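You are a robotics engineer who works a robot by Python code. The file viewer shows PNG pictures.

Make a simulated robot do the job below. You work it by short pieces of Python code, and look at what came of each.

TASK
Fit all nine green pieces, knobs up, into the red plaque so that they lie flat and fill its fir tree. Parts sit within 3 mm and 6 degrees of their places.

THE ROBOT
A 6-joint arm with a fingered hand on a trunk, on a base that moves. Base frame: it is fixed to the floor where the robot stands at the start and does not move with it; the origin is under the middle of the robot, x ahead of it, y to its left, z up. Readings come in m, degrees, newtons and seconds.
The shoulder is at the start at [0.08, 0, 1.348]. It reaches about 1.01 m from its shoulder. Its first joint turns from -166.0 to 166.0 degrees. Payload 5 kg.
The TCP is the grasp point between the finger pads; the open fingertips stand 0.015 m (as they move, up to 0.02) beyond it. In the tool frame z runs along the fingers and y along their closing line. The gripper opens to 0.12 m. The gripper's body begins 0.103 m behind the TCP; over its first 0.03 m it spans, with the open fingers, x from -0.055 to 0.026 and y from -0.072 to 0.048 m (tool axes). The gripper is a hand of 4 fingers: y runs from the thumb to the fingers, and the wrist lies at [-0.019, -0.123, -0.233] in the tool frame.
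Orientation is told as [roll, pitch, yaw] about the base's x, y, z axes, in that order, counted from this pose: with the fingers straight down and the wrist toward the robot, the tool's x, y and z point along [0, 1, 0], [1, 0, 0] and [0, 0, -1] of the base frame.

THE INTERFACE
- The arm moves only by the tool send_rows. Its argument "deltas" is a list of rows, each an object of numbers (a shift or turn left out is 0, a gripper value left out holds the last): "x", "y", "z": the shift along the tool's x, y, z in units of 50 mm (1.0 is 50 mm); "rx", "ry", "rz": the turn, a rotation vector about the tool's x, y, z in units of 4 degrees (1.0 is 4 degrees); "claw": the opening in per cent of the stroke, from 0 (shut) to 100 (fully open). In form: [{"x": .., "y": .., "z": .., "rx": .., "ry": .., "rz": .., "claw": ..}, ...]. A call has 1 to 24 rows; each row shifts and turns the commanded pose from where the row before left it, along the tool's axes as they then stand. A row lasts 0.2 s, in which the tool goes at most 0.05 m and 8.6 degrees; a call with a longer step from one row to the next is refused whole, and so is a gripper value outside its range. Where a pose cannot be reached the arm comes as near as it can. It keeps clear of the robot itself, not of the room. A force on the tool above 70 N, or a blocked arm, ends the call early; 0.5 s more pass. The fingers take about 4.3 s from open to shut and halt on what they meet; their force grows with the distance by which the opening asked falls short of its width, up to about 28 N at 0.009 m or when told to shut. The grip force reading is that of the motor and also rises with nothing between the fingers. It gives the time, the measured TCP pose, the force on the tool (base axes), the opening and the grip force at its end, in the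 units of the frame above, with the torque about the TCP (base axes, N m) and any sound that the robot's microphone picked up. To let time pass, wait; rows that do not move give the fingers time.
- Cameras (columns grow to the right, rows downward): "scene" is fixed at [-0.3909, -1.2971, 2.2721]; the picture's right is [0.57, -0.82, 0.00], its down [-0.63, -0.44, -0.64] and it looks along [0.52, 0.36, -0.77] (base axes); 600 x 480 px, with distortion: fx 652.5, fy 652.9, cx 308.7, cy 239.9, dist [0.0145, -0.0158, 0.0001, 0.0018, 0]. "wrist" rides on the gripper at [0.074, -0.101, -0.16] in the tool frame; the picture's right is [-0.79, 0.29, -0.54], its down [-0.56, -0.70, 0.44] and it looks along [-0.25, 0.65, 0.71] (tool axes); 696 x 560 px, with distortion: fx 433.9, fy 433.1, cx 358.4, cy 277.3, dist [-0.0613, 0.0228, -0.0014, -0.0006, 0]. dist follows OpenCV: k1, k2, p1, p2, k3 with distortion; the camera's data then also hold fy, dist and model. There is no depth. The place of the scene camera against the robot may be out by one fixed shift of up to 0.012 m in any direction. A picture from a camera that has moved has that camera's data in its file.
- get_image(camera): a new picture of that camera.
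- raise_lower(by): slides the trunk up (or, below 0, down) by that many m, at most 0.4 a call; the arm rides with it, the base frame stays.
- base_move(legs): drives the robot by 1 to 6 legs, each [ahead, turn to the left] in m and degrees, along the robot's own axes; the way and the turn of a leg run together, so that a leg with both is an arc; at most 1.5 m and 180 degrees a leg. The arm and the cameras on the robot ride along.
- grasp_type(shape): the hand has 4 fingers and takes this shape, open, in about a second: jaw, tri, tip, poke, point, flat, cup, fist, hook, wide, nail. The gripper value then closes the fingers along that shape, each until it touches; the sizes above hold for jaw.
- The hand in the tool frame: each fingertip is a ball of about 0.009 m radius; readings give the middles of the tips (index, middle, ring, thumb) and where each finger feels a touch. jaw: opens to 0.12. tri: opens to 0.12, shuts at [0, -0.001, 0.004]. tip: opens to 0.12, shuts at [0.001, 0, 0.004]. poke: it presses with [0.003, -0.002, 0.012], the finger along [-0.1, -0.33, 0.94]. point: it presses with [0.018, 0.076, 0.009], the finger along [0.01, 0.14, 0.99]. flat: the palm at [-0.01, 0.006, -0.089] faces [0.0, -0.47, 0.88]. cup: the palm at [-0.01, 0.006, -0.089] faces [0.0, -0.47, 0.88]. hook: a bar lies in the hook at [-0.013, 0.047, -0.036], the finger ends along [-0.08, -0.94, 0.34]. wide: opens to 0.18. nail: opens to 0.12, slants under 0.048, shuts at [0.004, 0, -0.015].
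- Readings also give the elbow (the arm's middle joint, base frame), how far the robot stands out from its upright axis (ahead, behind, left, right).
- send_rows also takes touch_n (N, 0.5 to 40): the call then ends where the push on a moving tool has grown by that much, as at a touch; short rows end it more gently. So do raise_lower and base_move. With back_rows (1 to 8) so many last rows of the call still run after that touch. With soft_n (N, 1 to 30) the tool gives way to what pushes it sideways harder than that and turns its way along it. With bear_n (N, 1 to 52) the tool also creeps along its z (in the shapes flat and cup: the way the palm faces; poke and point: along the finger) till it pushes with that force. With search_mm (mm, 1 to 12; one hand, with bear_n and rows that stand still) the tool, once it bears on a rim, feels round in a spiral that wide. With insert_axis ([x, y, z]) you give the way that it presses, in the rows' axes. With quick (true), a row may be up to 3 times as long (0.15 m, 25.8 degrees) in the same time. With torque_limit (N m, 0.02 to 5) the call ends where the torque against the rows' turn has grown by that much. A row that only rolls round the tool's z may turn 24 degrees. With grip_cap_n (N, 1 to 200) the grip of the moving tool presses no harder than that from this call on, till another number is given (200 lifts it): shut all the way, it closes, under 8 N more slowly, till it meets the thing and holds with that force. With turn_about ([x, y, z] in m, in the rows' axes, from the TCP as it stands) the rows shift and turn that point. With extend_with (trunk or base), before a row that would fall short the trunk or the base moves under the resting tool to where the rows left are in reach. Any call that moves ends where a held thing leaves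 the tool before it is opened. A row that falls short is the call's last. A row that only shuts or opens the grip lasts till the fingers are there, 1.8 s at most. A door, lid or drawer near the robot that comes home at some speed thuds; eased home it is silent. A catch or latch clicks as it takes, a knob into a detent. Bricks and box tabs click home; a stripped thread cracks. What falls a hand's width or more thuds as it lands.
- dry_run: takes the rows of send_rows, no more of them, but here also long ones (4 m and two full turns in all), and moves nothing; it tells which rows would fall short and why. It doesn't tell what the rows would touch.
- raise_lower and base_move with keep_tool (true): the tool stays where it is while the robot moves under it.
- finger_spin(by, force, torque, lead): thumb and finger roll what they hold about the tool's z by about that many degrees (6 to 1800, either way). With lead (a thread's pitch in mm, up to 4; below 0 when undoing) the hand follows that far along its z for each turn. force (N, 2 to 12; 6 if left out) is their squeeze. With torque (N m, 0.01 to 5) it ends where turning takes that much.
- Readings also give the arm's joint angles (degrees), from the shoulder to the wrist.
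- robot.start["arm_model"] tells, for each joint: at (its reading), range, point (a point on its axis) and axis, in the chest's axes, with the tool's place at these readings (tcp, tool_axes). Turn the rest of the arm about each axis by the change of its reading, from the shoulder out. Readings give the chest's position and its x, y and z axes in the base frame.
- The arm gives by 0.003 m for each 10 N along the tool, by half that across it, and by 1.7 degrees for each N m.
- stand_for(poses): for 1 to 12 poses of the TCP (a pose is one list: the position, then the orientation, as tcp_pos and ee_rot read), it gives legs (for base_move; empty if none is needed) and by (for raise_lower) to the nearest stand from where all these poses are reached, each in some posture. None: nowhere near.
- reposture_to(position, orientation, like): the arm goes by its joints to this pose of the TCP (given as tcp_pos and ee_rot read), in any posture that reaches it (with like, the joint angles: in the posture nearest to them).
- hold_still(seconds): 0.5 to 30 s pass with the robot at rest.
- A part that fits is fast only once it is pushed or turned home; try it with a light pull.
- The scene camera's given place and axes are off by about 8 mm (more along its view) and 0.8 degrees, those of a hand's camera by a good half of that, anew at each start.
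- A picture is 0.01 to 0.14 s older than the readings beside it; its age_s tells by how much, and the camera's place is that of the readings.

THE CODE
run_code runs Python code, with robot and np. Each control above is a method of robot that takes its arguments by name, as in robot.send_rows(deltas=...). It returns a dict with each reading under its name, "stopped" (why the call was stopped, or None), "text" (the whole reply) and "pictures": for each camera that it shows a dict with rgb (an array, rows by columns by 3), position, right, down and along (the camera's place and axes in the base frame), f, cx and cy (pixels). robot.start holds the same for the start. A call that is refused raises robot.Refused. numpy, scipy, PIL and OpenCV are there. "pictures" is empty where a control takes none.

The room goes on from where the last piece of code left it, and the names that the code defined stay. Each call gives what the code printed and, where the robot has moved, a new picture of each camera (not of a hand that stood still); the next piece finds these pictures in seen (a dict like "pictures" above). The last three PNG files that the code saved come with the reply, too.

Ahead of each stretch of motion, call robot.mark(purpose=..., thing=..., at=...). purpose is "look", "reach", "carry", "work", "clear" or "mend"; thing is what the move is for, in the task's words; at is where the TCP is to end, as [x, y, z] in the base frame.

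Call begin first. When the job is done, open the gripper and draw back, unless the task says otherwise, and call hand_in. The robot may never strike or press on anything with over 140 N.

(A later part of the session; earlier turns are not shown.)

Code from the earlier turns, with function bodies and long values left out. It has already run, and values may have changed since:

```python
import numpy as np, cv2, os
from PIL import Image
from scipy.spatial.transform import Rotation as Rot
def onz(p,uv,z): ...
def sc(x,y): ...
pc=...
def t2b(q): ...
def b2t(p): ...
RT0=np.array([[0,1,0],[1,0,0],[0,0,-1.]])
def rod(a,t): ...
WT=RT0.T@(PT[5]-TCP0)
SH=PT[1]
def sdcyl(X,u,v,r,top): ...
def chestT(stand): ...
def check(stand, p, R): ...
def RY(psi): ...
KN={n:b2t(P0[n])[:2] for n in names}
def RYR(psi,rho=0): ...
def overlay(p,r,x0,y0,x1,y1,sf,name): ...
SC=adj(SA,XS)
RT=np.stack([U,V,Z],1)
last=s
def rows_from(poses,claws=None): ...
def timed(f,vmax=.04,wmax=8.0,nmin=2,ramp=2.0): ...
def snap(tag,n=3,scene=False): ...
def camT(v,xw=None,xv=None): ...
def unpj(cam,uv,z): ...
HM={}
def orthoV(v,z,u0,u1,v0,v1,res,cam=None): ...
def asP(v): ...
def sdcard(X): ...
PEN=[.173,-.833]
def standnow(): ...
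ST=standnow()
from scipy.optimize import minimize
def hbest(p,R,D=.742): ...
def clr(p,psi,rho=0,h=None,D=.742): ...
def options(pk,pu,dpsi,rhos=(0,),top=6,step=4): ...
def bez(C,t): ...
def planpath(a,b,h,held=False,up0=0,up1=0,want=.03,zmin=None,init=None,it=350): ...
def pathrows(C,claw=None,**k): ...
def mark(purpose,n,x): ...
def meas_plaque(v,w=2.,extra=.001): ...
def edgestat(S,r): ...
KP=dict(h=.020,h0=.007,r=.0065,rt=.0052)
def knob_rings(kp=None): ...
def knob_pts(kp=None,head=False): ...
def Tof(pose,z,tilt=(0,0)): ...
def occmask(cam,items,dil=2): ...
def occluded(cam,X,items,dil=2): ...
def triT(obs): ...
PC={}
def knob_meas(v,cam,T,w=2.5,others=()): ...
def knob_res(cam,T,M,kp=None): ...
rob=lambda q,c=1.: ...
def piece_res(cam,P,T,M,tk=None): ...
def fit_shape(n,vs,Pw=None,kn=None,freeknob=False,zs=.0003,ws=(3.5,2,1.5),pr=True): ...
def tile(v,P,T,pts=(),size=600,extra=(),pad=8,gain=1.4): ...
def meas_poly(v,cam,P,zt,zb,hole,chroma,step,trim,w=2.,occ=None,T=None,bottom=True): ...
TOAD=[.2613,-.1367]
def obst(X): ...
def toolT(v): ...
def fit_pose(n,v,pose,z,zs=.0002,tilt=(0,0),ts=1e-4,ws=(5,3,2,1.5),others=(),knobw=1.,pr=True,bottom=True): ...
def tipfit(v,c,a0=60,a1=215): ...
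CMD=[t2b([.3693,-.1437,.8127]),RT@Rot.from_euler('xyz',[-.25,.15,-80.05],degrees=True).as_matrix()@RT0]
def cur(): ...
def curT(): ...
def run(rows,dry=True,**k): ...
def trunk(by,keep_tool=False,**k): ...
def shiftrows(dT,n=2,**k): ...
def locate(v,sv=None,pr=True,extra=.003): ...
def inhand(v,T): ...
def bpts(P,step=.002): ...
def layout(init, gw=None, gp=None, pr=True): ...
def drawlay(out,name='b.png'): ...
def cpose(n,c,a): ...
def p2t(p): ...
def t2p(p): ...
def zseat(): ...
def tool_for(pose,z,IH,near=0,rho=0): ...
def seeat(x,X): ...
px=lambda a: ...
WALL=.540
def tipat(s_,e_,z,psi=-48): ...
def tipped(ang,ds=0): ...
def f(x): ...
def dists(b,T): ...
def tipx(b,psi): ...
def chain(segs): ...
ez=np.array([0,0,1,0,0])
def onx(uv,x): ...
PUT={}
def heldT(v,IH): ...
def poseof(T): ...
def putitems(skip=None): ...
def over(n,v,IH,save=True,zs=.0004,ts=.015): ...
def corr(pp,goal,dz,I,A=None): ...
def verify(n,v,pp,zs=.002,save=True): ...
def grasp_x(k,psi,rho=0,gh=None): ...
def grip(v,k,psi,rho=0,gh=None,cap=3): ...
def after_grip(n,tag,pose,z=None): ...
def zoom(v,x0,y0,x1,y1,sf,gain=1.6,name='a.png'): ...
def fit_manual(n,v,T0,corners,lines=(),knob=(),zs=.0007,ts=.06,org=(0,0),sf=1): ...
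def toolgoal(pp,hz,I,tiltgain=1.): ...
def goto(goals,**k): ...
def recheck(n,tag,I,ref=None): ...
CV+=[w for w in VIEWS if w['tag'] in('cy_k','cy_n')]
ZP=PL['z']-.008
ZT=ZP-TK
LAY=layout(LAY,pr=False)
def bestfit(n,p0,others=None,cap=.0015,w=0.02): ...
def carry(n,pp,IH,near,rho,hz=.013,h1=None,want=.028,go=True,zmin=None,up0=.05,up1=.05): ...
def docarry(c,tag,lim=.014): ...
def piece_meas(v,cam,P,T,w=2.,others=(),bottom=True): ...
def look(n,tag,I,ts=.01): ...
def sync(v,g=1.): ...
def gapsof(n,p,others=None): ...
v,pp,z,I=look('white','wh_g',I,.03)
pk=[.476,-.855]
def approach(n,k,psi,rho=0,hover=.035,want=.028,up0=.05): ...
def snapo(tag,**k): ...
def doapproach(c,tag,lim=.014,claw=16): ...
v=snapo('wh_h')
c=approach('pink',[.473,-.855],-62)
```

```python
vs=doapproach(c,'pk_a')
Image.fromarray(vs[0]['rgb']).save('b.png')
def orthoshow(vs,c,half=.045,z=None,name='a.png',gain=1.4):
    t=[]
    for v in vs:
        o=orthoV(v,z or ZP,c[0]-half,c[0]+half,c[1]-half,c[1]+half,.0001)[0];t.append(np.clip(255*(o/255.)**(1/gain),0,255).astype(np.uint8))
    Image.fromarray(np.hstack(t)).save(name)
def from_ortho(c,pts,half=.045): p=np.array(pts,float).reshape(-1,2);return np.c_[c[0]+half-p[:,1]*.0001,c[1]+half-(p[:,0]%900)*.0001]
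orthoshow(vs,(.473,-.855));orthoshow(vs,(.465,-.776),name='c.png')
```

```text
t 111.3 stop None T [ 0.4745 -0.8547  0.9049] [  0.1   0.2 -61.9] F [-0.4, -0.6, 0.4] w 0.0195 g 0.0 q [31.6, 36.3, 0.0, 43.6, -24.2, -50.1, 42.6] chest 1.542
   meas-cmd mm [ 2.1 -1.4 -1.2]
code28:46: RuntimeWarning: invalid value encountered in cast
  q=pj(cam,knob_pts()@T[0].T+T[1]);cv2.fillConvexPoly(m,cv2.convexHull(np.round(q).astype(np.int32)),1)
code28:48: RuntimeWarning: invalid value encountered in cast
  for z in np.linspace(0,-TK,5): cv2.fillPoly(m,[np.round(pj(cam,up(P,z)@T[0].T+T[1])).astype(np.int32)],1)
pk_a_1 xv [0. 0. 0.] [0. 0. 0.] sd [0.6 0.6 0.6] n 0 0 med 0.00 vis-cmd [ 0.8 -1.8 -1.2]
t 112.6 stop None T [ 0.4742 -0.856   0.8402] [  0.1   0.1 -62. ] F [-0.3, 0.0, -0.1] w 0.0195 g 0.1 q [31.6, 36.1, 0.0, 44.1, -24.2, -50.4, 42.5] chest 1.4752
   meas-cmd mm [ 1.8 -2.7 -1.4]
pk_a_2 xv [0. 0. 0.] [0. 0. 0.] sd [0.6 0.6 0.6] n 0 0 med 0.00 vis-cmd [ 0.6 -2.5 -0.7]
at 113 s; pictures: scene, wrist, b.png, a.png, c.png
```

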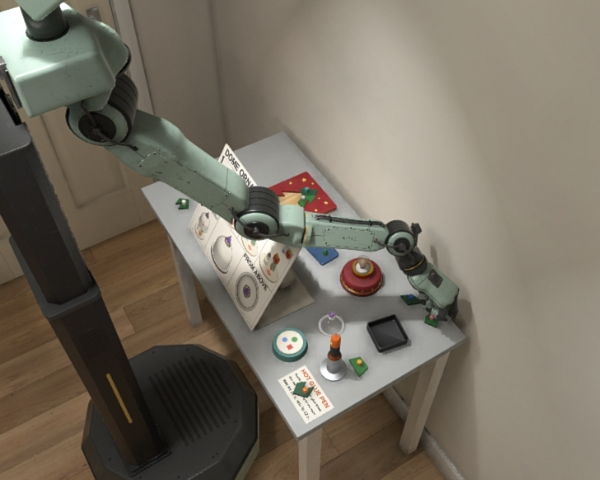

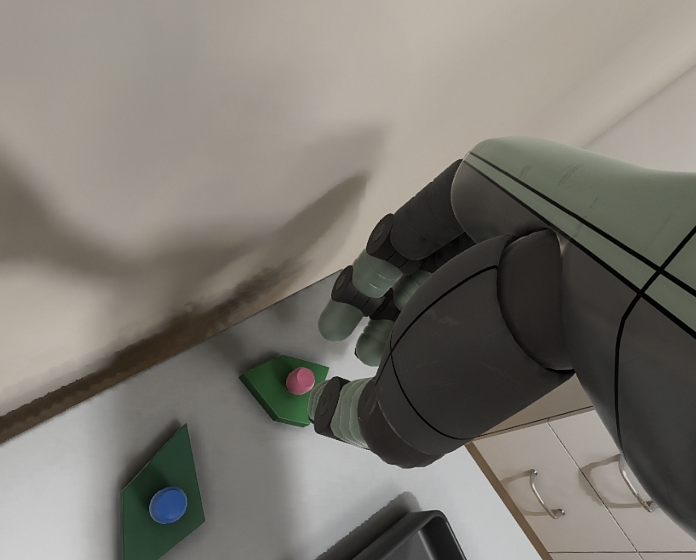

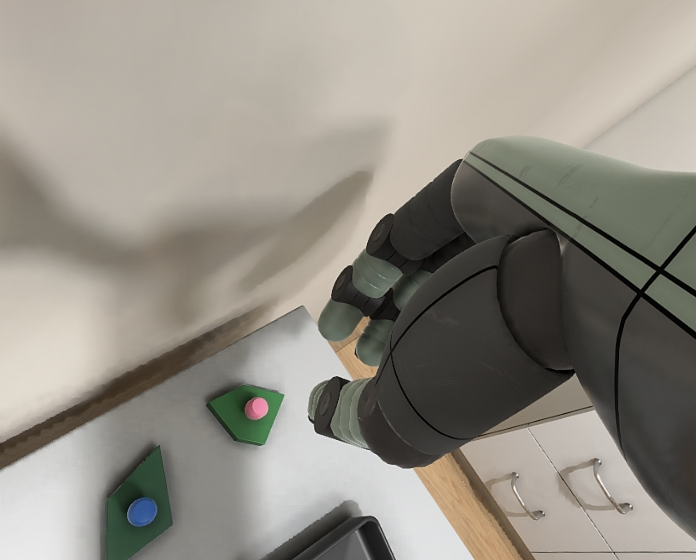

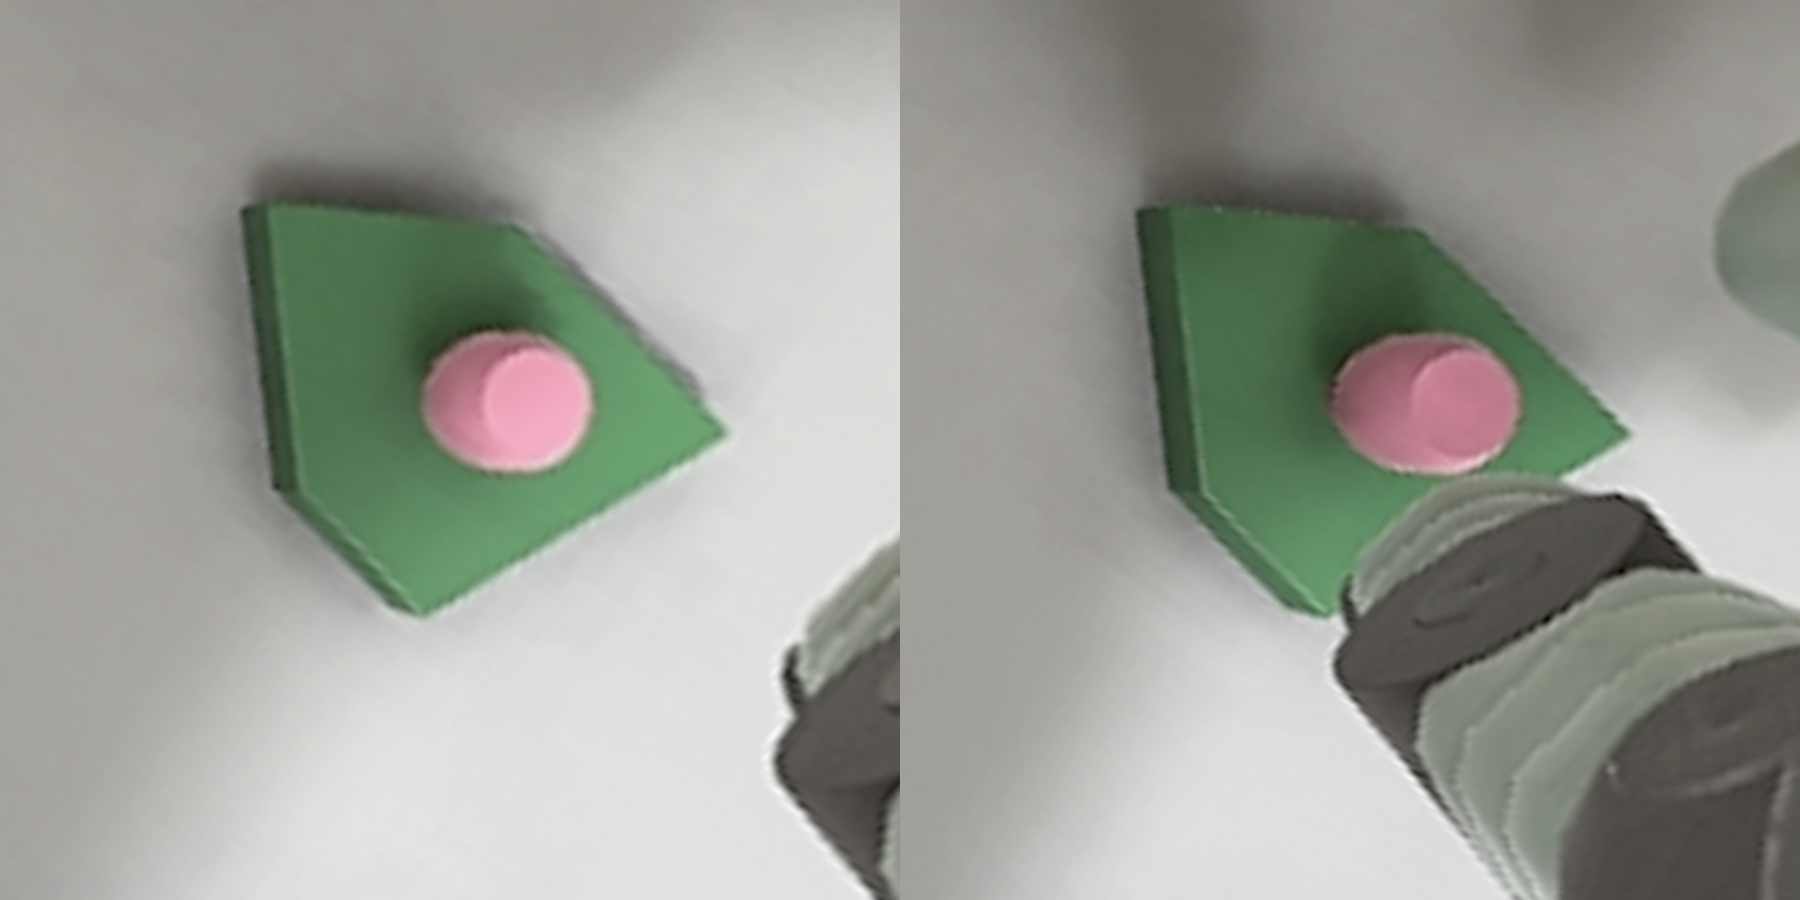

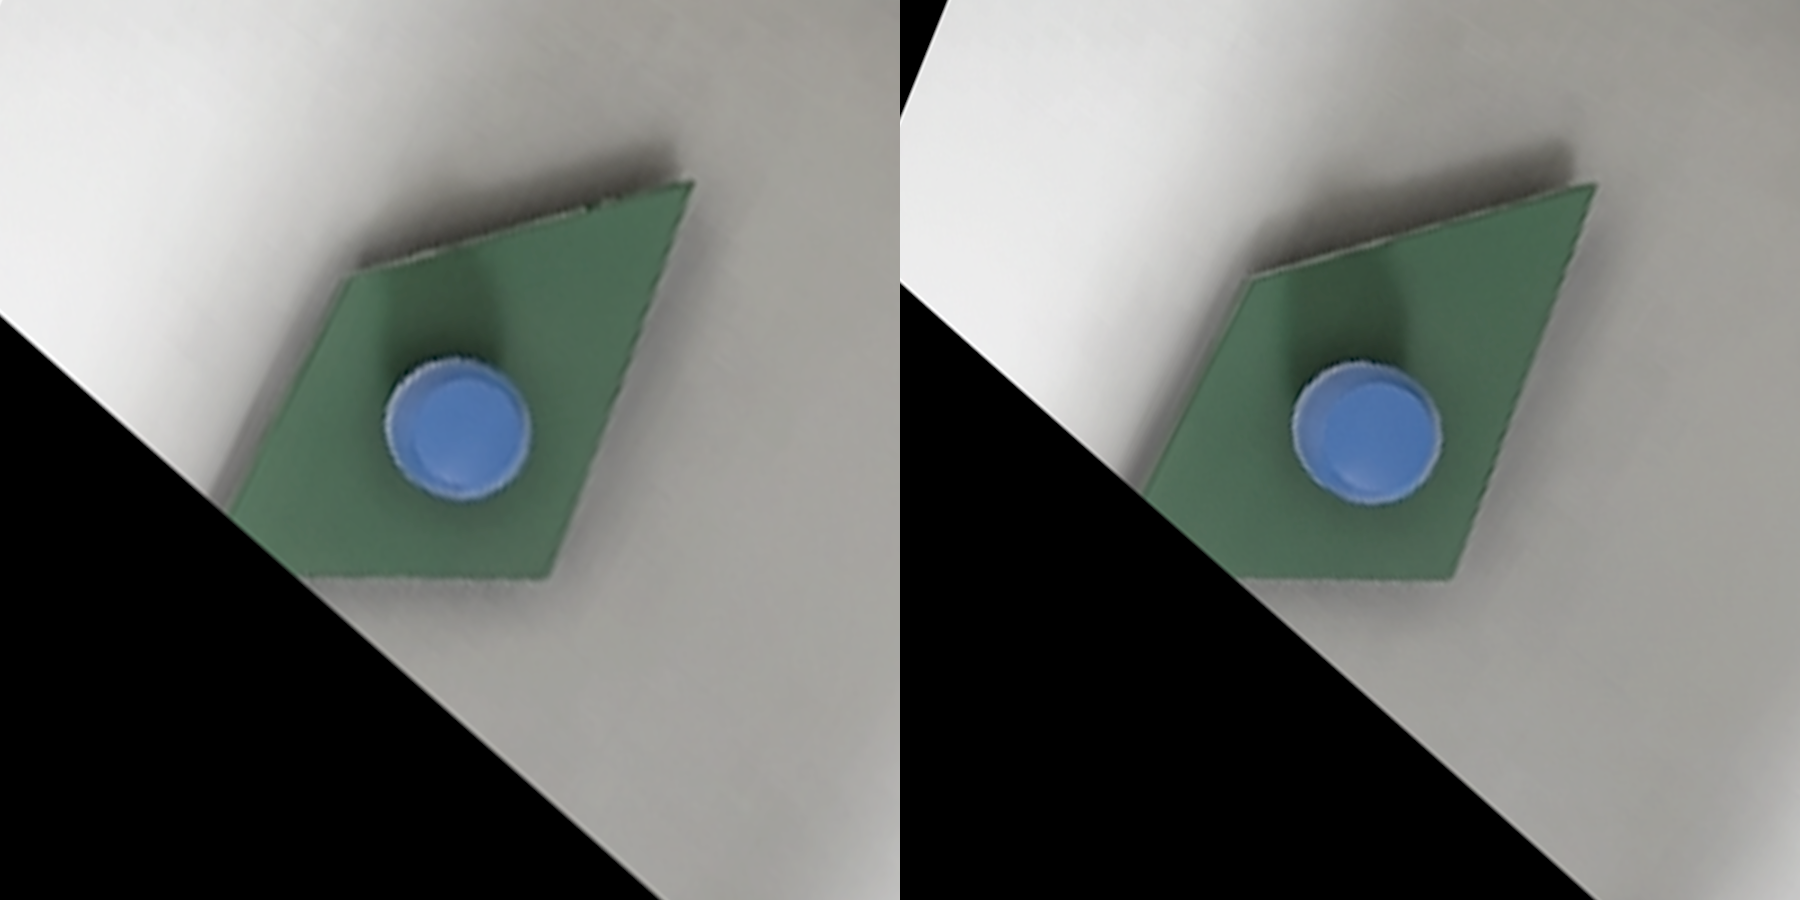

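```python
import warnings;warnings.filterwarnings('ignore')
def newshape(n,vs,c,pts,ktop):
    kt=from_ortho(c,ktop)[0];cam=camT(vs[0]);k=kt+(cam[1][:2]-kt)*KP['h']/(cam[1][2]-ZP);return fit_shape(n,vs,from_ortho(c,pts),k,ws=(2,1.5,1.5))
a=newshape('pink',vs,(.473,-.855),[(268,204),(297,488),(424,616),(728,432),(518,226)],(535,400))
b=newshape('blue',vs,(.465,-.776),[(348,276),(200,574),(548,579),(695,180)],(468,430))
Image.fromarray(np.vstack([a,b])).save('a.png')
LAY=layout(dict(LAY,pink=cpose('pink',(.016,.015),-155),blue=cpose('blue',(-.053,-.044),-69)))
print('table edge',unpj(camT(vs[1]),[(5,441),(330,273)],ZT))
```

```text
pink knob [ 0.478  -0.8558] z 0.7900 tk 0.0075  area 1181 <78> 29.1 <142> 17.8 <103> 35.9 <75> 29.7 <142> 25.3 off [[0.1, 0.2], [0.0, 0.0]]
blue knob [ 0.4678 -0.7752] z 0.7899 tk 0.0075  area 1162 <133> 34.1 <63> 35.3 <110> 42.9 <54> 35.8 off [[0.2, 0.3], [0.0, 0.0]]
gap wall 0.98 piece 0.57
cyan2-white3 0.6 0.5; cyan1-pink1 0.6 0.6; cyan0-T8 1.0 0.9; cyan3-T10 1.0 1.0; cyan4-T9 1.0 1.0; white4-pink0 0.5 0.6; white0-T1 1.0 1.0; white1-T0 1.1 0.8; white2-T10 1.0 1.0; red0-T4 1.0 0.9; red3-T5 0.9 1.0; pink2-T7 1.0 1.0; blue2-T4 1.0 1.0; blue3-T3 1.0 1.0
table edge [[ 0.5233 -0.7425  0.7822]
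 [ 0.5252 -0.9313  0.7822]]
at 113 s; pictures: a.png, b.png
```

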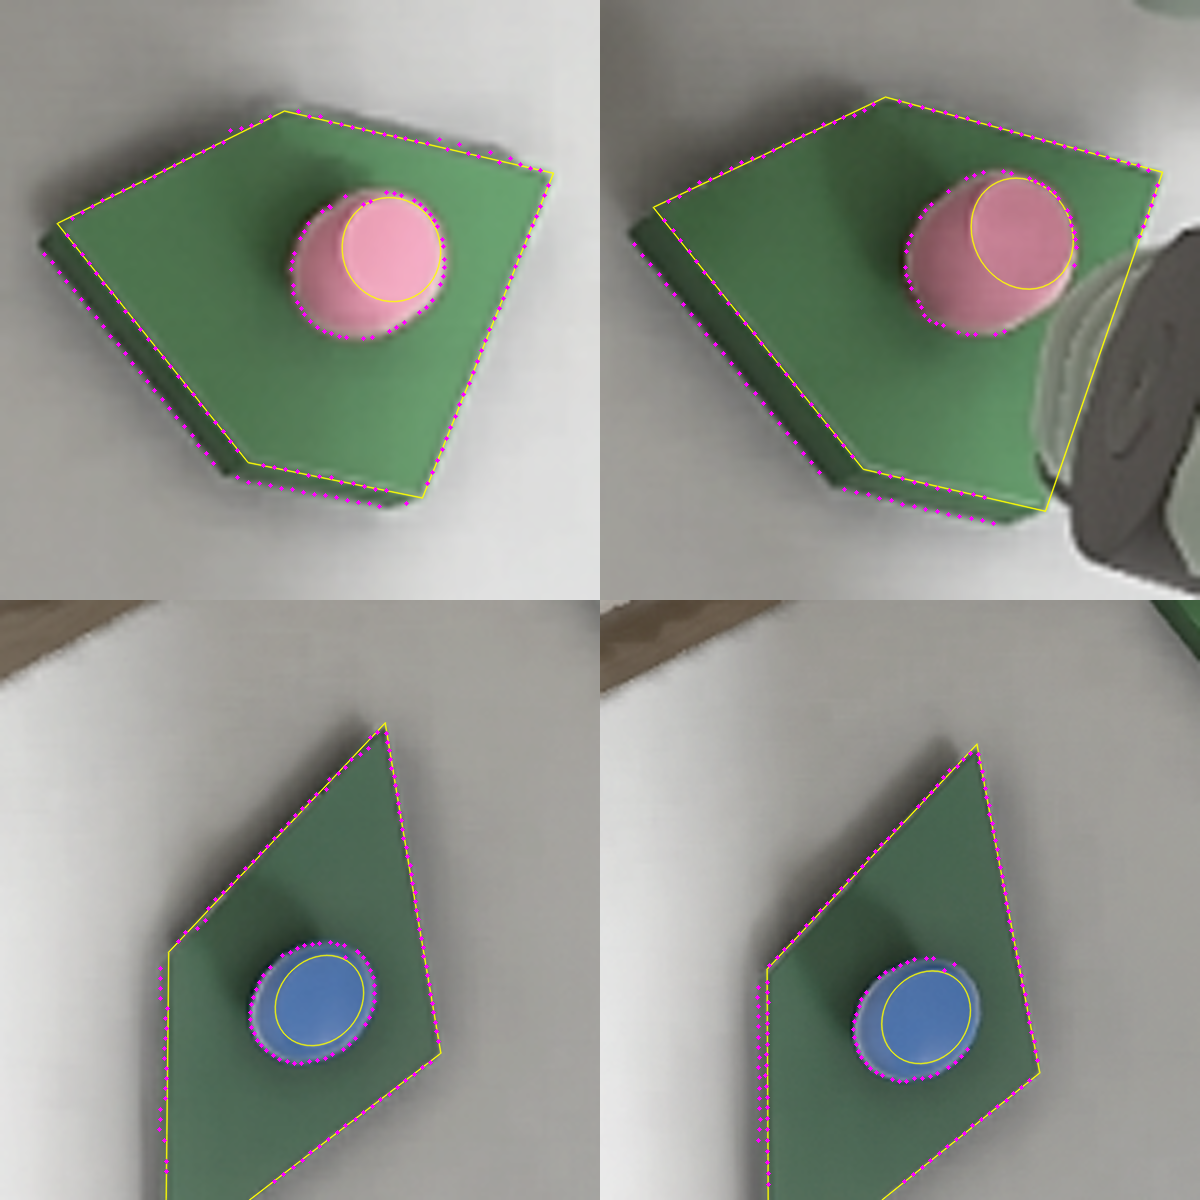

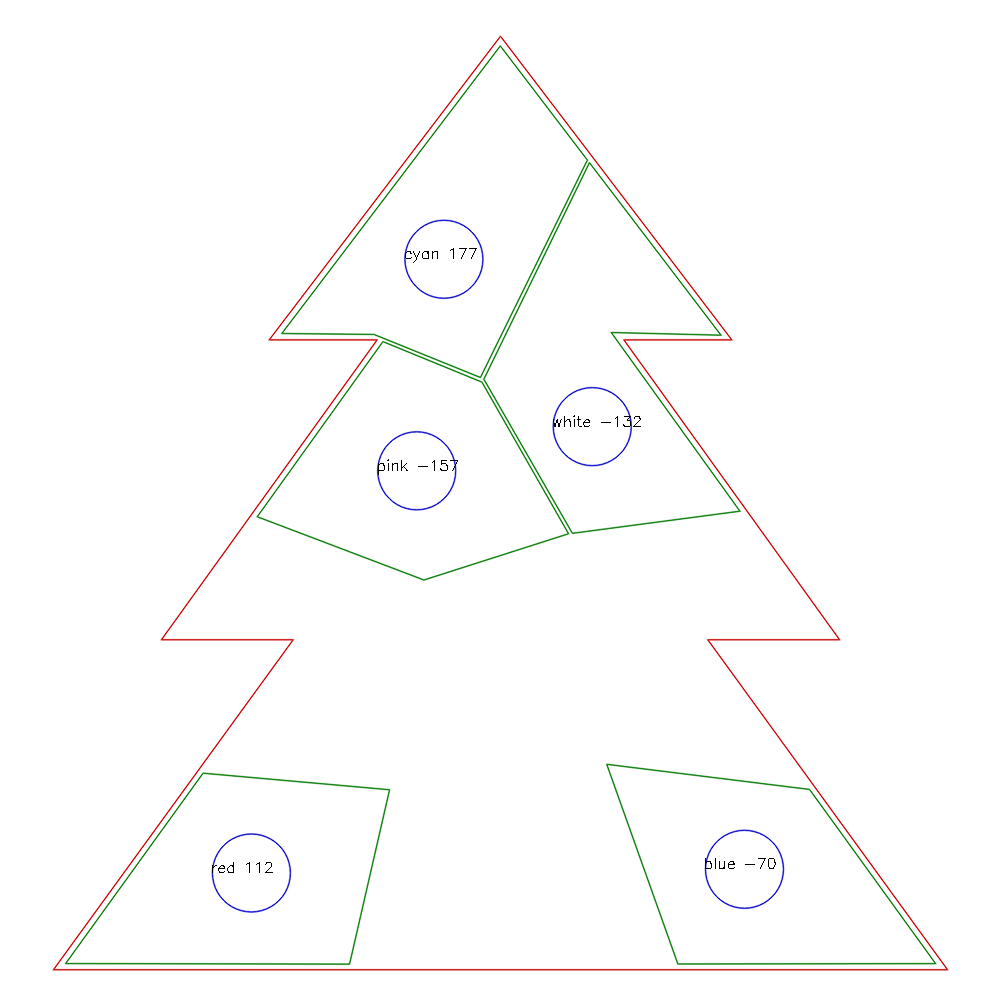

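```python
ez=np.array([0,0,1,0,0,0.])
def RX(x): return RY(x[3])@rod(np.array([0,1.,0]),np.radians(x[4]))@rod(np.array([1.,0,0]),np.radians(x[5]))
def xof(p,R,near=None):
    a=Rot.from_matrix(RT0.T@R).as_euler('ZYX',degrees=True);psi=-a[0]
    if near is not None: psi=near+(psi-near+180)%360-180
    return np.r_[p,psi,a[1],a[2]]
def curT():
    x=xof(b2t(CMD[0]),RT.T@CMD[1]);q=last['joint angles'];near=-q[0]-q[6];x[3]=near+(x[3]-near+180)%360-180;return x
def poseB(x): return t2b(x[:3]),RT@RX(x)
def clr(x,h=None,D=.741):
    x=np.array(x,float);R=RX(x);h=h or hbest(x[:3],R,D)
    if h is None: return -1,'reach',0,0
    q,d,k,jm=check((*ST[:3],h),x[:3],R)
    if q is None: return -1,'reach',h,0
    return (round(float(d),4) if jm>4 else -.5),k,round(float(h),3),round(float(jm))
def evalpath(C,h,held=False,n=28):
    out=[];c,Rc=chestT((*ST[:3],h))
    for t in np.linspace(0,1,n):
        x=bez(C,t);R=RX(x);q,d,k,jm=check((*ST[:3],h),x[:3],R);D=np.linalg.norm(x[:3]+R@WT-c-Rc@SH)
        if q is None: d,jm=.0,0
        if held: d=min(d,min(v[0] for kk,v in obst(x[None,:3]-[0,0,.01]).items())-.03)
        out.append((d,jm,D,x[2],np.nan if q is None else np.degrees(q[6])))
    return np.array(out)
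def planpath(a,b,h,held=False,up0=0,up1=0,want=.03,zmin=None,init=None,it=400,N=22,tilt=False):
    a=np.array(a,float);b=np.array(b,float);zmin=zmin or ZT+.075;K=6 if tilt else 4
    def mk(x):
        m=[a+(b-a)*f+np.r_[x[K*i:K*i+K],[0]*(6-K)]*[1,1,1,300,200,200] for i,f in enumerate((1/3,2/3))]
        return [a]+([a+ez*up0] if up0 else [])+m+([b+ez*up1] if up1 else [])+[b]
    e0=evalpath([a,b],h,held,2);ts=np.linspace(0,1,N);w=np.minimum(want,np.minimum(e0[0,0]+ts*.15,e0[1,0]+(1-ts)*.15));Dm=max(.742,e0[:,2].max())
    def cost(x):
        C=mk(x);E=evalpath(C,h,held,N);X=np.array([bez(C,t) for t in ts]);dX=np.diff(X,axis=0)*[1,1,1,.003,.004,.004]
        far=np.minimum(a[2]+4*np.linalg.norm(X[:,:2]-a[:2],axis=1),b[2]+4*np.linalg.norm(X[:,:2]-b[:2],axis=1))
        pen=np.maximum(w-E[:,0],0)**2+np.maximum(min(6,e0[:,1].min())-E[:,1],0)**2*1e-5+4*np.maximum(E[:,2]-Dm,0)**2+np.maximum(np.minimum(zmin,far)-E[:,3],0)**2
        return np.linalg.norm(dX,axis=1).sum()+3*(dX**2).sum()+1500*pen.sum()
    x0=min([np.array(([du,0,dz]+[0]*(K-3))*2,float) for dz in(0,.06,.12,.2,.3,.45) for du in(0,.08)]+[np.array(i,float) for i in (init or [])],key=cost)
    o=minimize(cost,x0,method='L-BFGS-B',options=dict(maxfun=it,eps=1e-4));C=mk(o.x);E=evalpath(C,h,held,70)
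    print('path: clear %.0f mm (at %.2f), joint margin %.0f, Dmax %.4f, zmax %.3f, q7 jump %.0f'%(E[:,0].min()*1000,E[:,0].argmin()/69,E[:,1].min(),E[:,2].max(),E[:,3].max(),np.abs(np.diff(E[:,4])).max()))
    return C,E
KT=np.array([-.0003,.003,.0047])
def ghof(ori):
    R=RX(np.r_[0,0,0,ori]);low=min((R@(np.array(t)-KT))[2] for t in([.012,.0107,.006],[-.012,.011,.0047],[0,-.011,.0035]));return max(.0122,.0105-low)
def grasp_x(k,ori,z=None): return np.r_[np.r_[k[:2],(z or ZP)+ghof(ori)]-RX(np.r_[0,0,0,ori])@KT,ori]
def tool_for(pose,z,IH,near=0): T=Tof(pose,z);R=T[0]@IH[0].T;return xof(T[1]-R@IH[1],R,near)
def fingers(op):
    t=np.linspace(0,1,6)[:,None];out=[]
    for a,b in(([0,-.0108-op*.8,.0037],[0,-.026-op*.8,-.021]),([.012,.0108+op,.0055],[.011,.010+op,-.018]),([-.012,.011+op,.0047],[-.012,.016+op,-.018])): out.append(np.array(a)*(1-t)+np.array(b)*t)
    return np.vstack(out)
def knobclear(x,knobs,op=.004):
    X=fingers(op)@RX(x).T+x[:3];return min([sdcyl(X,*k,.0068,zseat()+.0175).min()-.0085 for k in knobs]+[.02])
def options(pk,pu,dpsi,knobs=(),oris=((0,0),),top=2,step=3,rng=(-180,180)):
    for rho,pit in oris:
        out=[]
        for psi in range(*rng,step):
            p2=(psi+dpsi+180)%360-180;xb=grasp_x(pu,(p2,rho,pit),zseat());kc=knobclear(xb,knobs)
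            if kc<-.001: continue
            a=clr(grasp_x(pk,(psi,rho,pit)))
            if a[0]<0: continue
            b=clr(xb);out.append((round(1000*min(a[0],b[0])),(rho,pit),psi,round(p2),a,b,round(kc*1000,1)))
        out.sort(key=lambda x:-x[0])
        for o in out[:top]: print(o)
def obst(X):
    return dict(card=sdcard(X),wall=WALL-.004*(X[:,1]+.2)-X[:,0],pen=np.minimum(sdcyl(X,*PEN,.019,ZT+.08),sdcyl(X,*PEN,.014,ZT+.162)),music=np.minimum(sdcyl(X,.387,-.65,.064,ZT+.055),sdcyl(X,.387,-.652,.035,ZT+.105)),dome=sdcyl(X,.237,-.73,.036,ZT+.065),tray=sdcyl(X,.345,-.832,.06,ZT+.03),toad=np.minimum(sdcyl(X,*TOAD,.015,ZT+.035),sdcyl(X,*TOAD,.045,ZT+.012)))
PEN=[.173,-.837]
kn=lambda ms:[p2t(LAY[m])[:2] for m in ms]
g=p2t(LAY['pink']);options(PC['pink']['pose'],g,np.degrees(g[2]),kn(['cyan','white']),[(r,p) for r in(0,-4,-8) for p in(-8,4,8)],top=1,step=2,rng=(-80,-40))
print(curT())
overlay(dict(SC,rgb=vs[1]['scene']),last,230,180,480,350,6,'a.png')
```

```text
(-22, (0, -8), -70, 134, (0.0101, 'card', 1.474, 29), (-0.0216, 'wall', 1.403, 10), np.float64(-0.4))
(8, (0, 4), -66, 138, (0.0099, 'wall', 1.457, 29), (0.0081, 'wall', 1.468, 21), np.float64(2.1))
(15, (0, 8), -60, 144, (0.0166, 'wall', 1.448, 29), (0.015, 'wall', 1.482, 23), np.float64(4.6))
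(-11, (-4, -8), -70, 134, (0.0032, 'wall', 1.461, 29), (-0.0114, 'wall', 1.423, 13), np.float64(-0.9))
(12, (-4, 4), -60, 144, (0.0121, 'wall', 1.453, 29), (0.0129, 'wall', 1.477, 21), np.float64(3.7))
(12, (-4, 8), -56, 148, (0.0118, 'wall', 1.44, 29), (0.0226, 'wall', 1.496, 24), np.float64(5.5))
(-9, (-8, -8), -66, 138, (0.0041, 'card', 1.457, 29), (-0.0088, 'wall', 1.428, 13), np.float64(0.2))
(10, (-8, 4), -56, 148, (0.0097, 'wall', 1.446, 29), (0.0183, 'wall', 1.487, 22), np.float64(4.7))
(5, (-8, 8), -54, 150, (0.0053, 'wall', 1.431, 29), (0.0309, 'wall', 1.509, 26), np.float64(5.8))
[  0.4724  -0.8533   0.8416 -62.       0.       0.    ]
at 113 s; pictures: a.png
```

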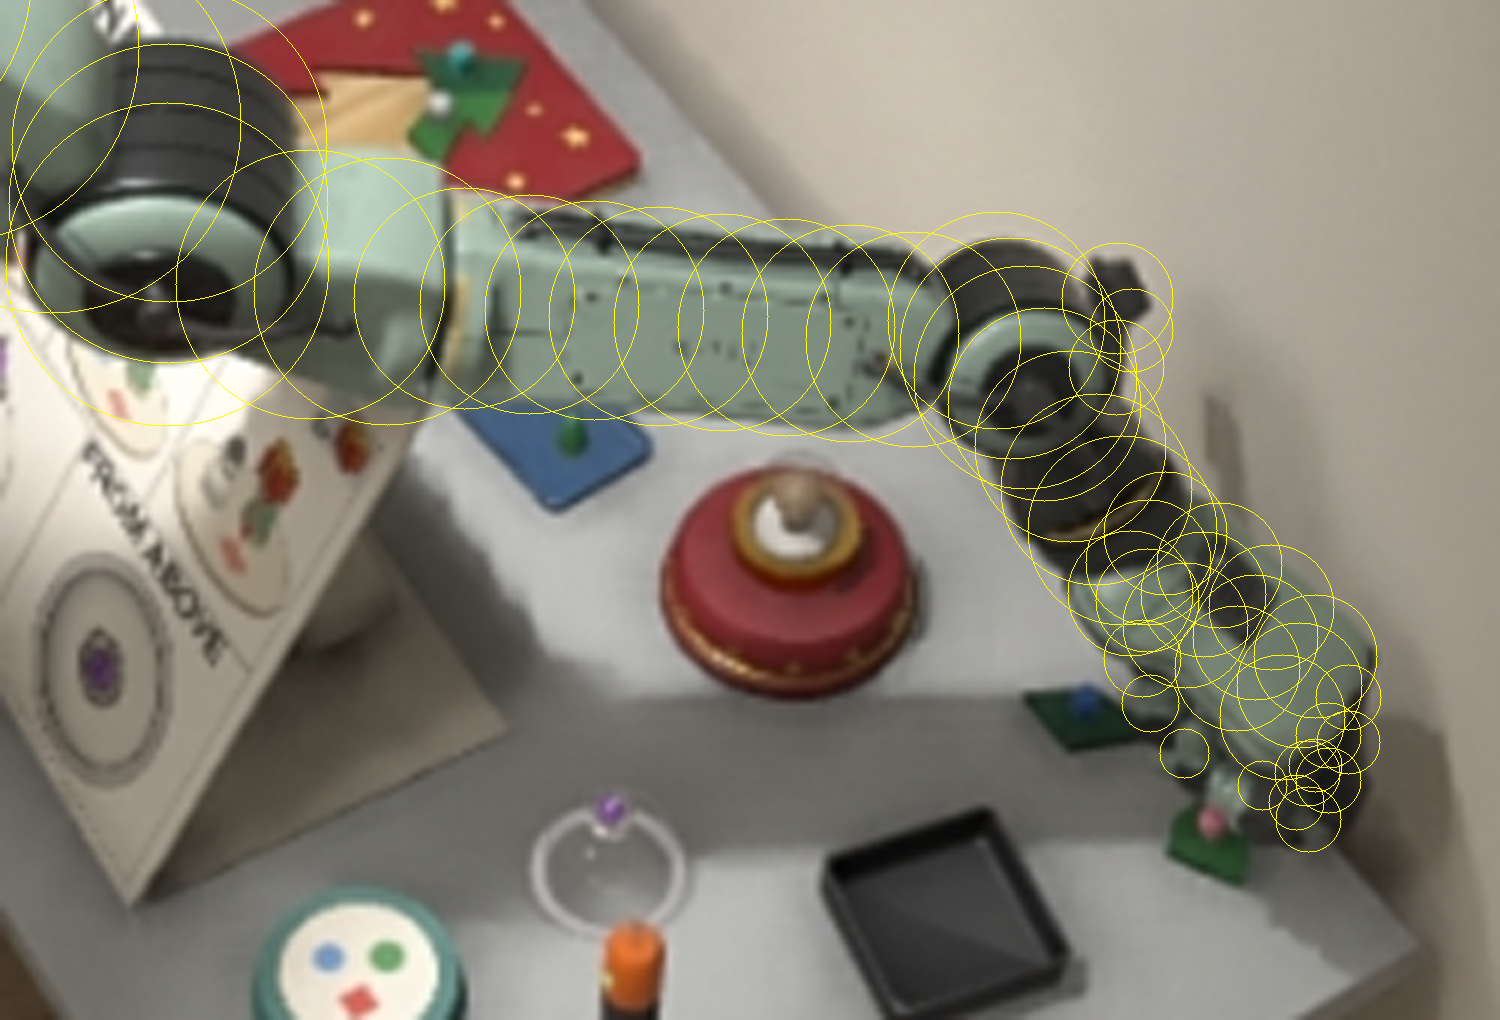

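```python
def grip(v,k,ori,cap=3,g=1.):
    sync(v,g);A=curT();G=grasp_x(k,ori);G[3]=A[3]+(G[3]-A[3]+180)%360-180;M=G.copy();M[2]=A[2]-.002;Cg=[A,M,(M+G)/2,G];E=evalpath(Cg,standnow()[3],n=6);print('clear',E[:,0].min(),'D',E[:,2].max(),'jm',E[:,1].min(),'move',(G-A))
    assert E[:,0].min()>.004 and E[:,2].max()<.7475
    run(pathrows(Cg,vmax=.011)+[dict(claw=0),dict()],grip_cap_n=cap);print(last['fingertips'],last.get('touch'))
def after_grip(n,tag,pose):
    v=snap(tag);v['mask']=HM['t0'];v['items']=putitems();locate(v);R,t=toolT(v);best=None
    for dy in(.002,.004):
      for da in(-4,0,4):
        k=(R@[-.0003,dy,.0047]+t)[:2];x,T,im=fit_pose(n,v,[*k,pose[2]+np.radians(da)],ZP,zs=.0004,ts=.012,ws=(3,2,1.5),pr=False);sc_=score(n,v,T)
        if best is None or sc_>best[0]: best=(sc_,x)
    x,T,im=fit_pose(n,v,best[1][:3],ZP,zs=.0004,ts=.012,ws=(1.5,1.5));Image.fromarray(im).save('a.png');I=inhand(v,T);print('in hand',I[1]);return v,I
def score(n,v,T):
    cam=camT(v);M=piece_meas(v,cam,PC[n]['P'],T,1.5);r=piece_res(cam,PC[n]['P'],T,M);return np.exp(-(r/.45)**2).sum()
ori=(-58,-2,8);k=PC['pink']['pose'];G=grasp_x(k,ori);print(G,clr(G),clr(G+ez*.008,h=1.446));sync(vs[1],.7)
A=curT();B=G+ez*.038;E=evalpath([A,B],standnow()[3],n=4);print(E.T);assert E[:,0].min()>.01
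run(pathrows([A,B],wmax=4));trunk(-.029);v=snapo('pk_b');x,T,im=fit_pose('pink',v,k,ZP,ws=(4,2,1.5));Image.fromarray(im).save('b.png')
assert np.linalg.norm(x[:2]-k[:2])<.0025 and abs(x[2])<.04
grip(v,x,ori);v,IH=after_grip('pink','pk_c',x)
```

```text
[  0.4772  -0.8536   0.808  -58.      -2.       8.    ] (0.015, 'wall', 1.444, 29) (0.015, 'wall', 1.446, 31)
[[ 0.0154  0.0235  0.0198  0.015 ]
 [43.0104 40.2165 36.547  31.6128]
 [ 0.7201  0.7251  0.731   0.7377]
 [ 0.8411  0.8427  0.8444  0.846 ]
 [42.4098 39.2047 36.431  34.1078]]
t 113.7 stop None T [ 0.4775 -0.8543  0.8449] [ -1.8   8.  -58.2] F [0.2, -0.5, -0.1] w 0.0195 g 0.1 q [32.8, 44.1, 0.0, 32.4, -18.0, -52.1, 34.3] chest 1.4753
   meas-cmd mm [ 0.3 -0.7 -1.1]
t 114.7 stop None T [ 0.478  -0.8543  0.8171] [ -1.8   8.  -58.2] F [0.1, -0.5, 0.3] w 0.0195 g 0.1 q [32.9, 44.1, 0.0, 32.2, -17.9, -51.9, 34.3] chest 1.4464
   meas-cmd mm [ 0.9 -0.7  0.1]
pk_b xv [0. 0. 0.] [0. 0. 0.] sd [0.6 0.6 0.6] n 0 0 med 0.00 vis-cmd [ 0.5 -1.9 -0.3]
pink uv [ 0.4791 -0.8567] yaw 0.07 z 0.7898 tilt [-0.  0.] sd [0.06 0.1  0.22 0.18 0.01 0.01] [(0, 0, 24, 0.1), (0, 1, 24, -0.05), (1, 1, 2, -0.04), (2, 0, 7, 0.15), (3, 0, 18, 0.1), (4, 0, 21, 0.19)]
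clear 0.013936920240910776 D 0.7436313671122872 jm 26.012169099669237 move [ 0.0006  0.001  -0.0087 -0.0044 -0.1678  0.2105]
t 117.2 stop None T [ 0.4789 -0.8516  0.807 ] [ -2.    8.3 -58.3] F [-0.6, -0.4, 0.7] w 0.0045 g 2.8 q [32.7, 46.5, 0.0, 26.0, -18.9, -48.8, 35.9] chest 1.4464
   meas-cmd mm [ 0.6  2.8 -1. ]
[[0.012, 0.0086, 0.0036], [-0.0115, 0.0111, 0.0054], [-0.033, -0.0072, -0.071], [0.0011, -0.0127, 0.0028]] [[0.0047, 0.0053, 0.0048], [-0.0071, 0.0052, 0.0056], None, [-0.0013, -0.0063, 0.0033]]
pk_c xv [0. 0. 0.] [0. 0. 0.] sd [0.6 0.6 0.6] n 0 0 med 0.00 vis-cmd [1.1 0.1 0.2]
pink uv [ 0.479  -0.8568] yaw -0.98 z 0.7897 tilt [0.6 0.2] sd [0.13 0.19 0.49 0.39 0.54 0.66] [(0, 0, 21, -0.24), (0, 1, 24, 0.05), (1, 1, 1, 0.03), (4, 0, 12, -0.01)]
in hand [-0.0009  0.0045  0.0181]
at 117 s; pictures: scene, wrist, b.png, a.png
```

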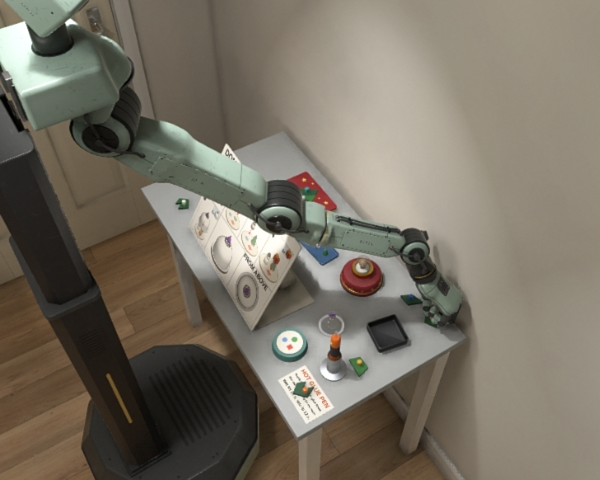

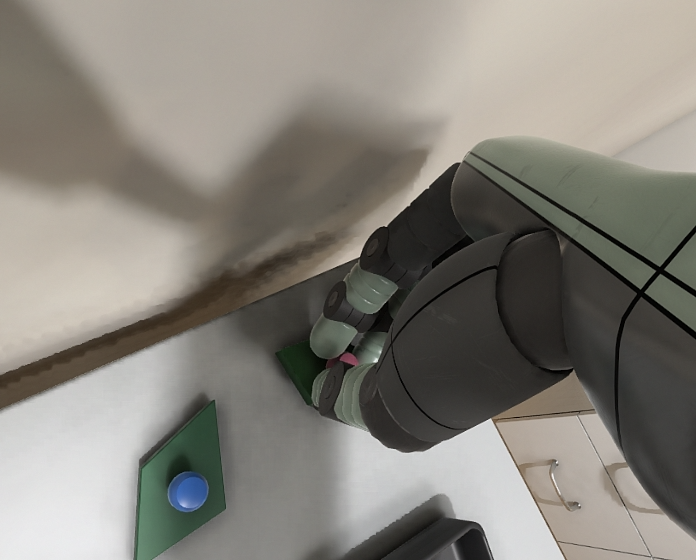

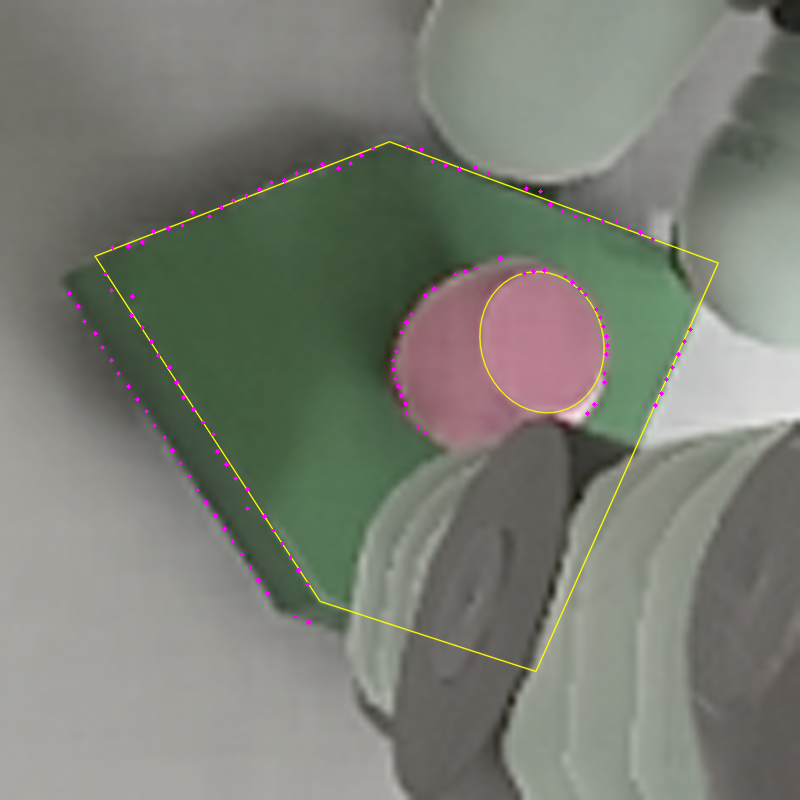

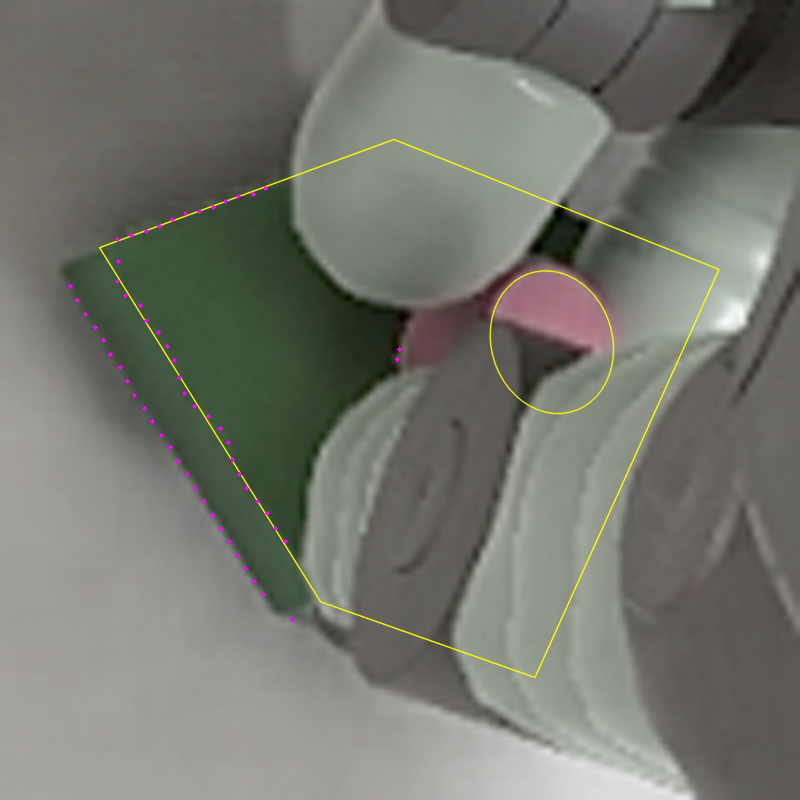

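```python
def transit(n,B,hz,held,hm=None,want=.028,zmin=None,up0=.05,up1=.05,**k):
    # B: end pose; hz: how far it will still descend afterwards
    h=standnow()[3];hb=min(1.552,hbest(B[:3]-[0,0,hz],RX(B),.7405));h1=h if -.003<hb-h<.008 else hb;hm=hm or max(h,h1)
    if abs(hm-h)<.004: hm=h
    if -.003<hm-h1<.004: h1=hm
    print(B,'h',h,'->',hm,'->',h1,clr(B-ez*hz,h=h1),clr(B,h=h1))
    C,E=planpath(curT()+ez*(hm-h),B+ez*(hm-h1),hm,held,up0 if hm-h<.028 else 0,up1 if hm-h1<.028 else 0,want=want,zmin=zmin or ZT+.085,**k)
    print(np.array([bez(C,t) for t in np.linspace(0,1,9)]).round(3),len(timed(lambda t:poseB(bez(C,t)),wmax=8,vmax=.035)));return dict(n=n,B=B,h=h,hm=hm,h1=h1,C=C,E=E,hz=hz,held=held)
def dotransit(c,tag,lim=.012,claw=16,wmax=8):
    assert c['E'][:,0].min()>lim and c['E'][:,1].min()>2 and c['E'][:,2].max()<.747
    mark('carry' if c['held'] else 'reach',c['n'],c['B']-ez*c['hz']);vs=[]
    def pic(t):
        if c['held']: v=snap(tag+t,scene=True);v['mask']=HM['t0']
        else: v=snapo(tag+t,scene=True)
        return v
    if c['hm']!=c['h']: trunk(c['hm']-c['h']);assert not last['stopped'];pic('_0')
    run(pathrows(c['C'],claw=None if c['held'] else claw,wmax=wmax,vmax=.035));assert not last['stopped'];vs.append(pic('_1'))
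    if c['h1']!=c['hm']: trunk(c['h1']-c['hm']);vs.append(pic('_2'))
    print(last['fingertips'],last.get('touch'));return vs
sync(v,.5);INp=LAY['pink']+[-.004,0,0]
c=transit('pink',tool_for(p2t(INp),zseat()+.013,IH,145),.013,True,hm=1.55)
```

```text
[  0.3912  -0.293    0.8307 146.5988  -2.1518   7.7184] h 1.4464 -> 1.55 -> 1.4933240042812284 (0.0224, 'wall', 1.493, 23) (0.0218, 'wall', 1.493, 19)
path: clear 13 mm (at 0.00), joint margin 17, Dmax 0.7443, zmax 0.955, q7 jump 5
[[  0.479  -0.854   0.912 -57.962  -1.995   8.151]
 [  0.449  -0.783   0.938 -33.48   -2.015   8.096]
 [  0.429  -0.712   0.952  -8.535  -2.034   8.042]
 [  0.416  -0.642   0.955  16.798  -2.054   7.988]
 [  0.409  -0.571   0.95   42.441  -2.073   7.934]
 [  0.405  -0.502   0.939  68.32   -2.093   7.88 ]
 [  0.403  -0.432   0.923  94.356  -2.113   7.826]
 [  0.399  -0.362   0.906 120.475  -2.132   7.772]
 [  0.391  -0.293   0.887 146.599  -2.152   7.718]] 29
at 117 s; pictures: none, as the robot has not moved
```

```python
def pathrows(C,claw=None,**k):
    P=timed(lambda t:poseB(bez(C,t)),**k)
    if len(P)>25:
        P2=timed(lambda t:poseB(bez(C,t)),**dict(k,wmax=8.5,vmax=.042,ramp=1.7))
        if len(P2)<=25: P=P2
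        else:
            for tt in np.linspace(.9,.3,25):
                P=timed(lambda t:poseB(bez(C,t*tt)),**k)
                if len(P)<=25: break
            assert len(P)==25
            P=P+timed(lambda t:poseB(bez(C,tt+t*(1-tt))),**k)[1:]
    P[0]=cur();return rows_from(P,claw)
vs=dotransit(c,'pk_d');v=vs[-1];pp,z,I=over('pink',v,IH,ts=.04)
```

```text
t 119.1 stop None T [ 0.4783 -0.8531  0.911 ] [ -2.    8.4 -58.3] F [0.3, 0.1, -1.0] w 0.004 g 2.9 q [32.7, 46.2, 0.0, 26.8, -18.8, -49.2, 35.7] chest 1.5504
   meas-cmd mm [-0.6  1.3 -0.7]
t 124.2 stop None T [ 0.4009 -0.3749  0.9092] [ -1.8   7.9 115. ] F [-1.4, 0.0, 0.0] w 0.0035 g 3.0 q [1.1, 29.0, 0.0, 58.0, 27.2, -97.6, -114.1] chest 1.5504
   meas-cmd mm [ 1.3  1.4 -0. ]
t 125.9 stop None T [ 0.3927 -0.2912  0.8876] [ -2.1   7.6 146. ] F [-1.2, 0.0, 0.3] w 0.0034 g 2.9 q [-10.2, 39.2, 0.0, 36.1, 21.9, -95.1, -136.9] chest 1.5504
   meas-cmd mm [1.5 1.8 0.2]
t 127.1 stop None T [ 0.3918 -0.2912  0.831 ] [ -2.    7.7 146.6] F [0.1, -0.8, 0.5] w 0.0034 g 2.8 q [-10.2, 39.3, 0.0, 35.8, 21.8, -95.1, -137.4] chest 1.4943
   meas-cmd mm [0.6 1.8 0.3]
[[0.0108, 0.008, 0.0049], [-0.0105, 0.0108, 0.0043], [-0.0325, -0.0061, -0.0719], [0.0011, -0.0127, 0.0028]] [[0.0031, 0.0047, 0.0048], [-0.0071, 0.0049, 0.0052], None, [-0.0022, -0.0054, 0.0025]]
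pk_d_2 xv [0.01 0.07 0.1 ] [-0.13  0.36 -0.33] sd [0.06 0.04 0.08] n 184 4 med 0.14 vis-cmd [0.4 1.1 0.6]
pink uv [ 0.392  -0.2898] yaw -156.72 z 0.8128 tilt [-1.4 -3.3] sd [0.16 0.2  0.76 0.4  1.02 1.39] [(0, 0, 21, -0.01), (0, 1, 23, 0.01), (1, 1, 2, 0.2), (4, 0, 12, 0.05)]
in plaque [12.5257 14.6563] yaw -156.98 height 13.6 gaps {'T2': 1.74, 'cyan': 3.25, 'white': 2.45} | slip [-0.29 -1.22  0.15] [ 3.6 -0.6  0.4]
at 127 s; pictures: scene, wrist, a.png
```

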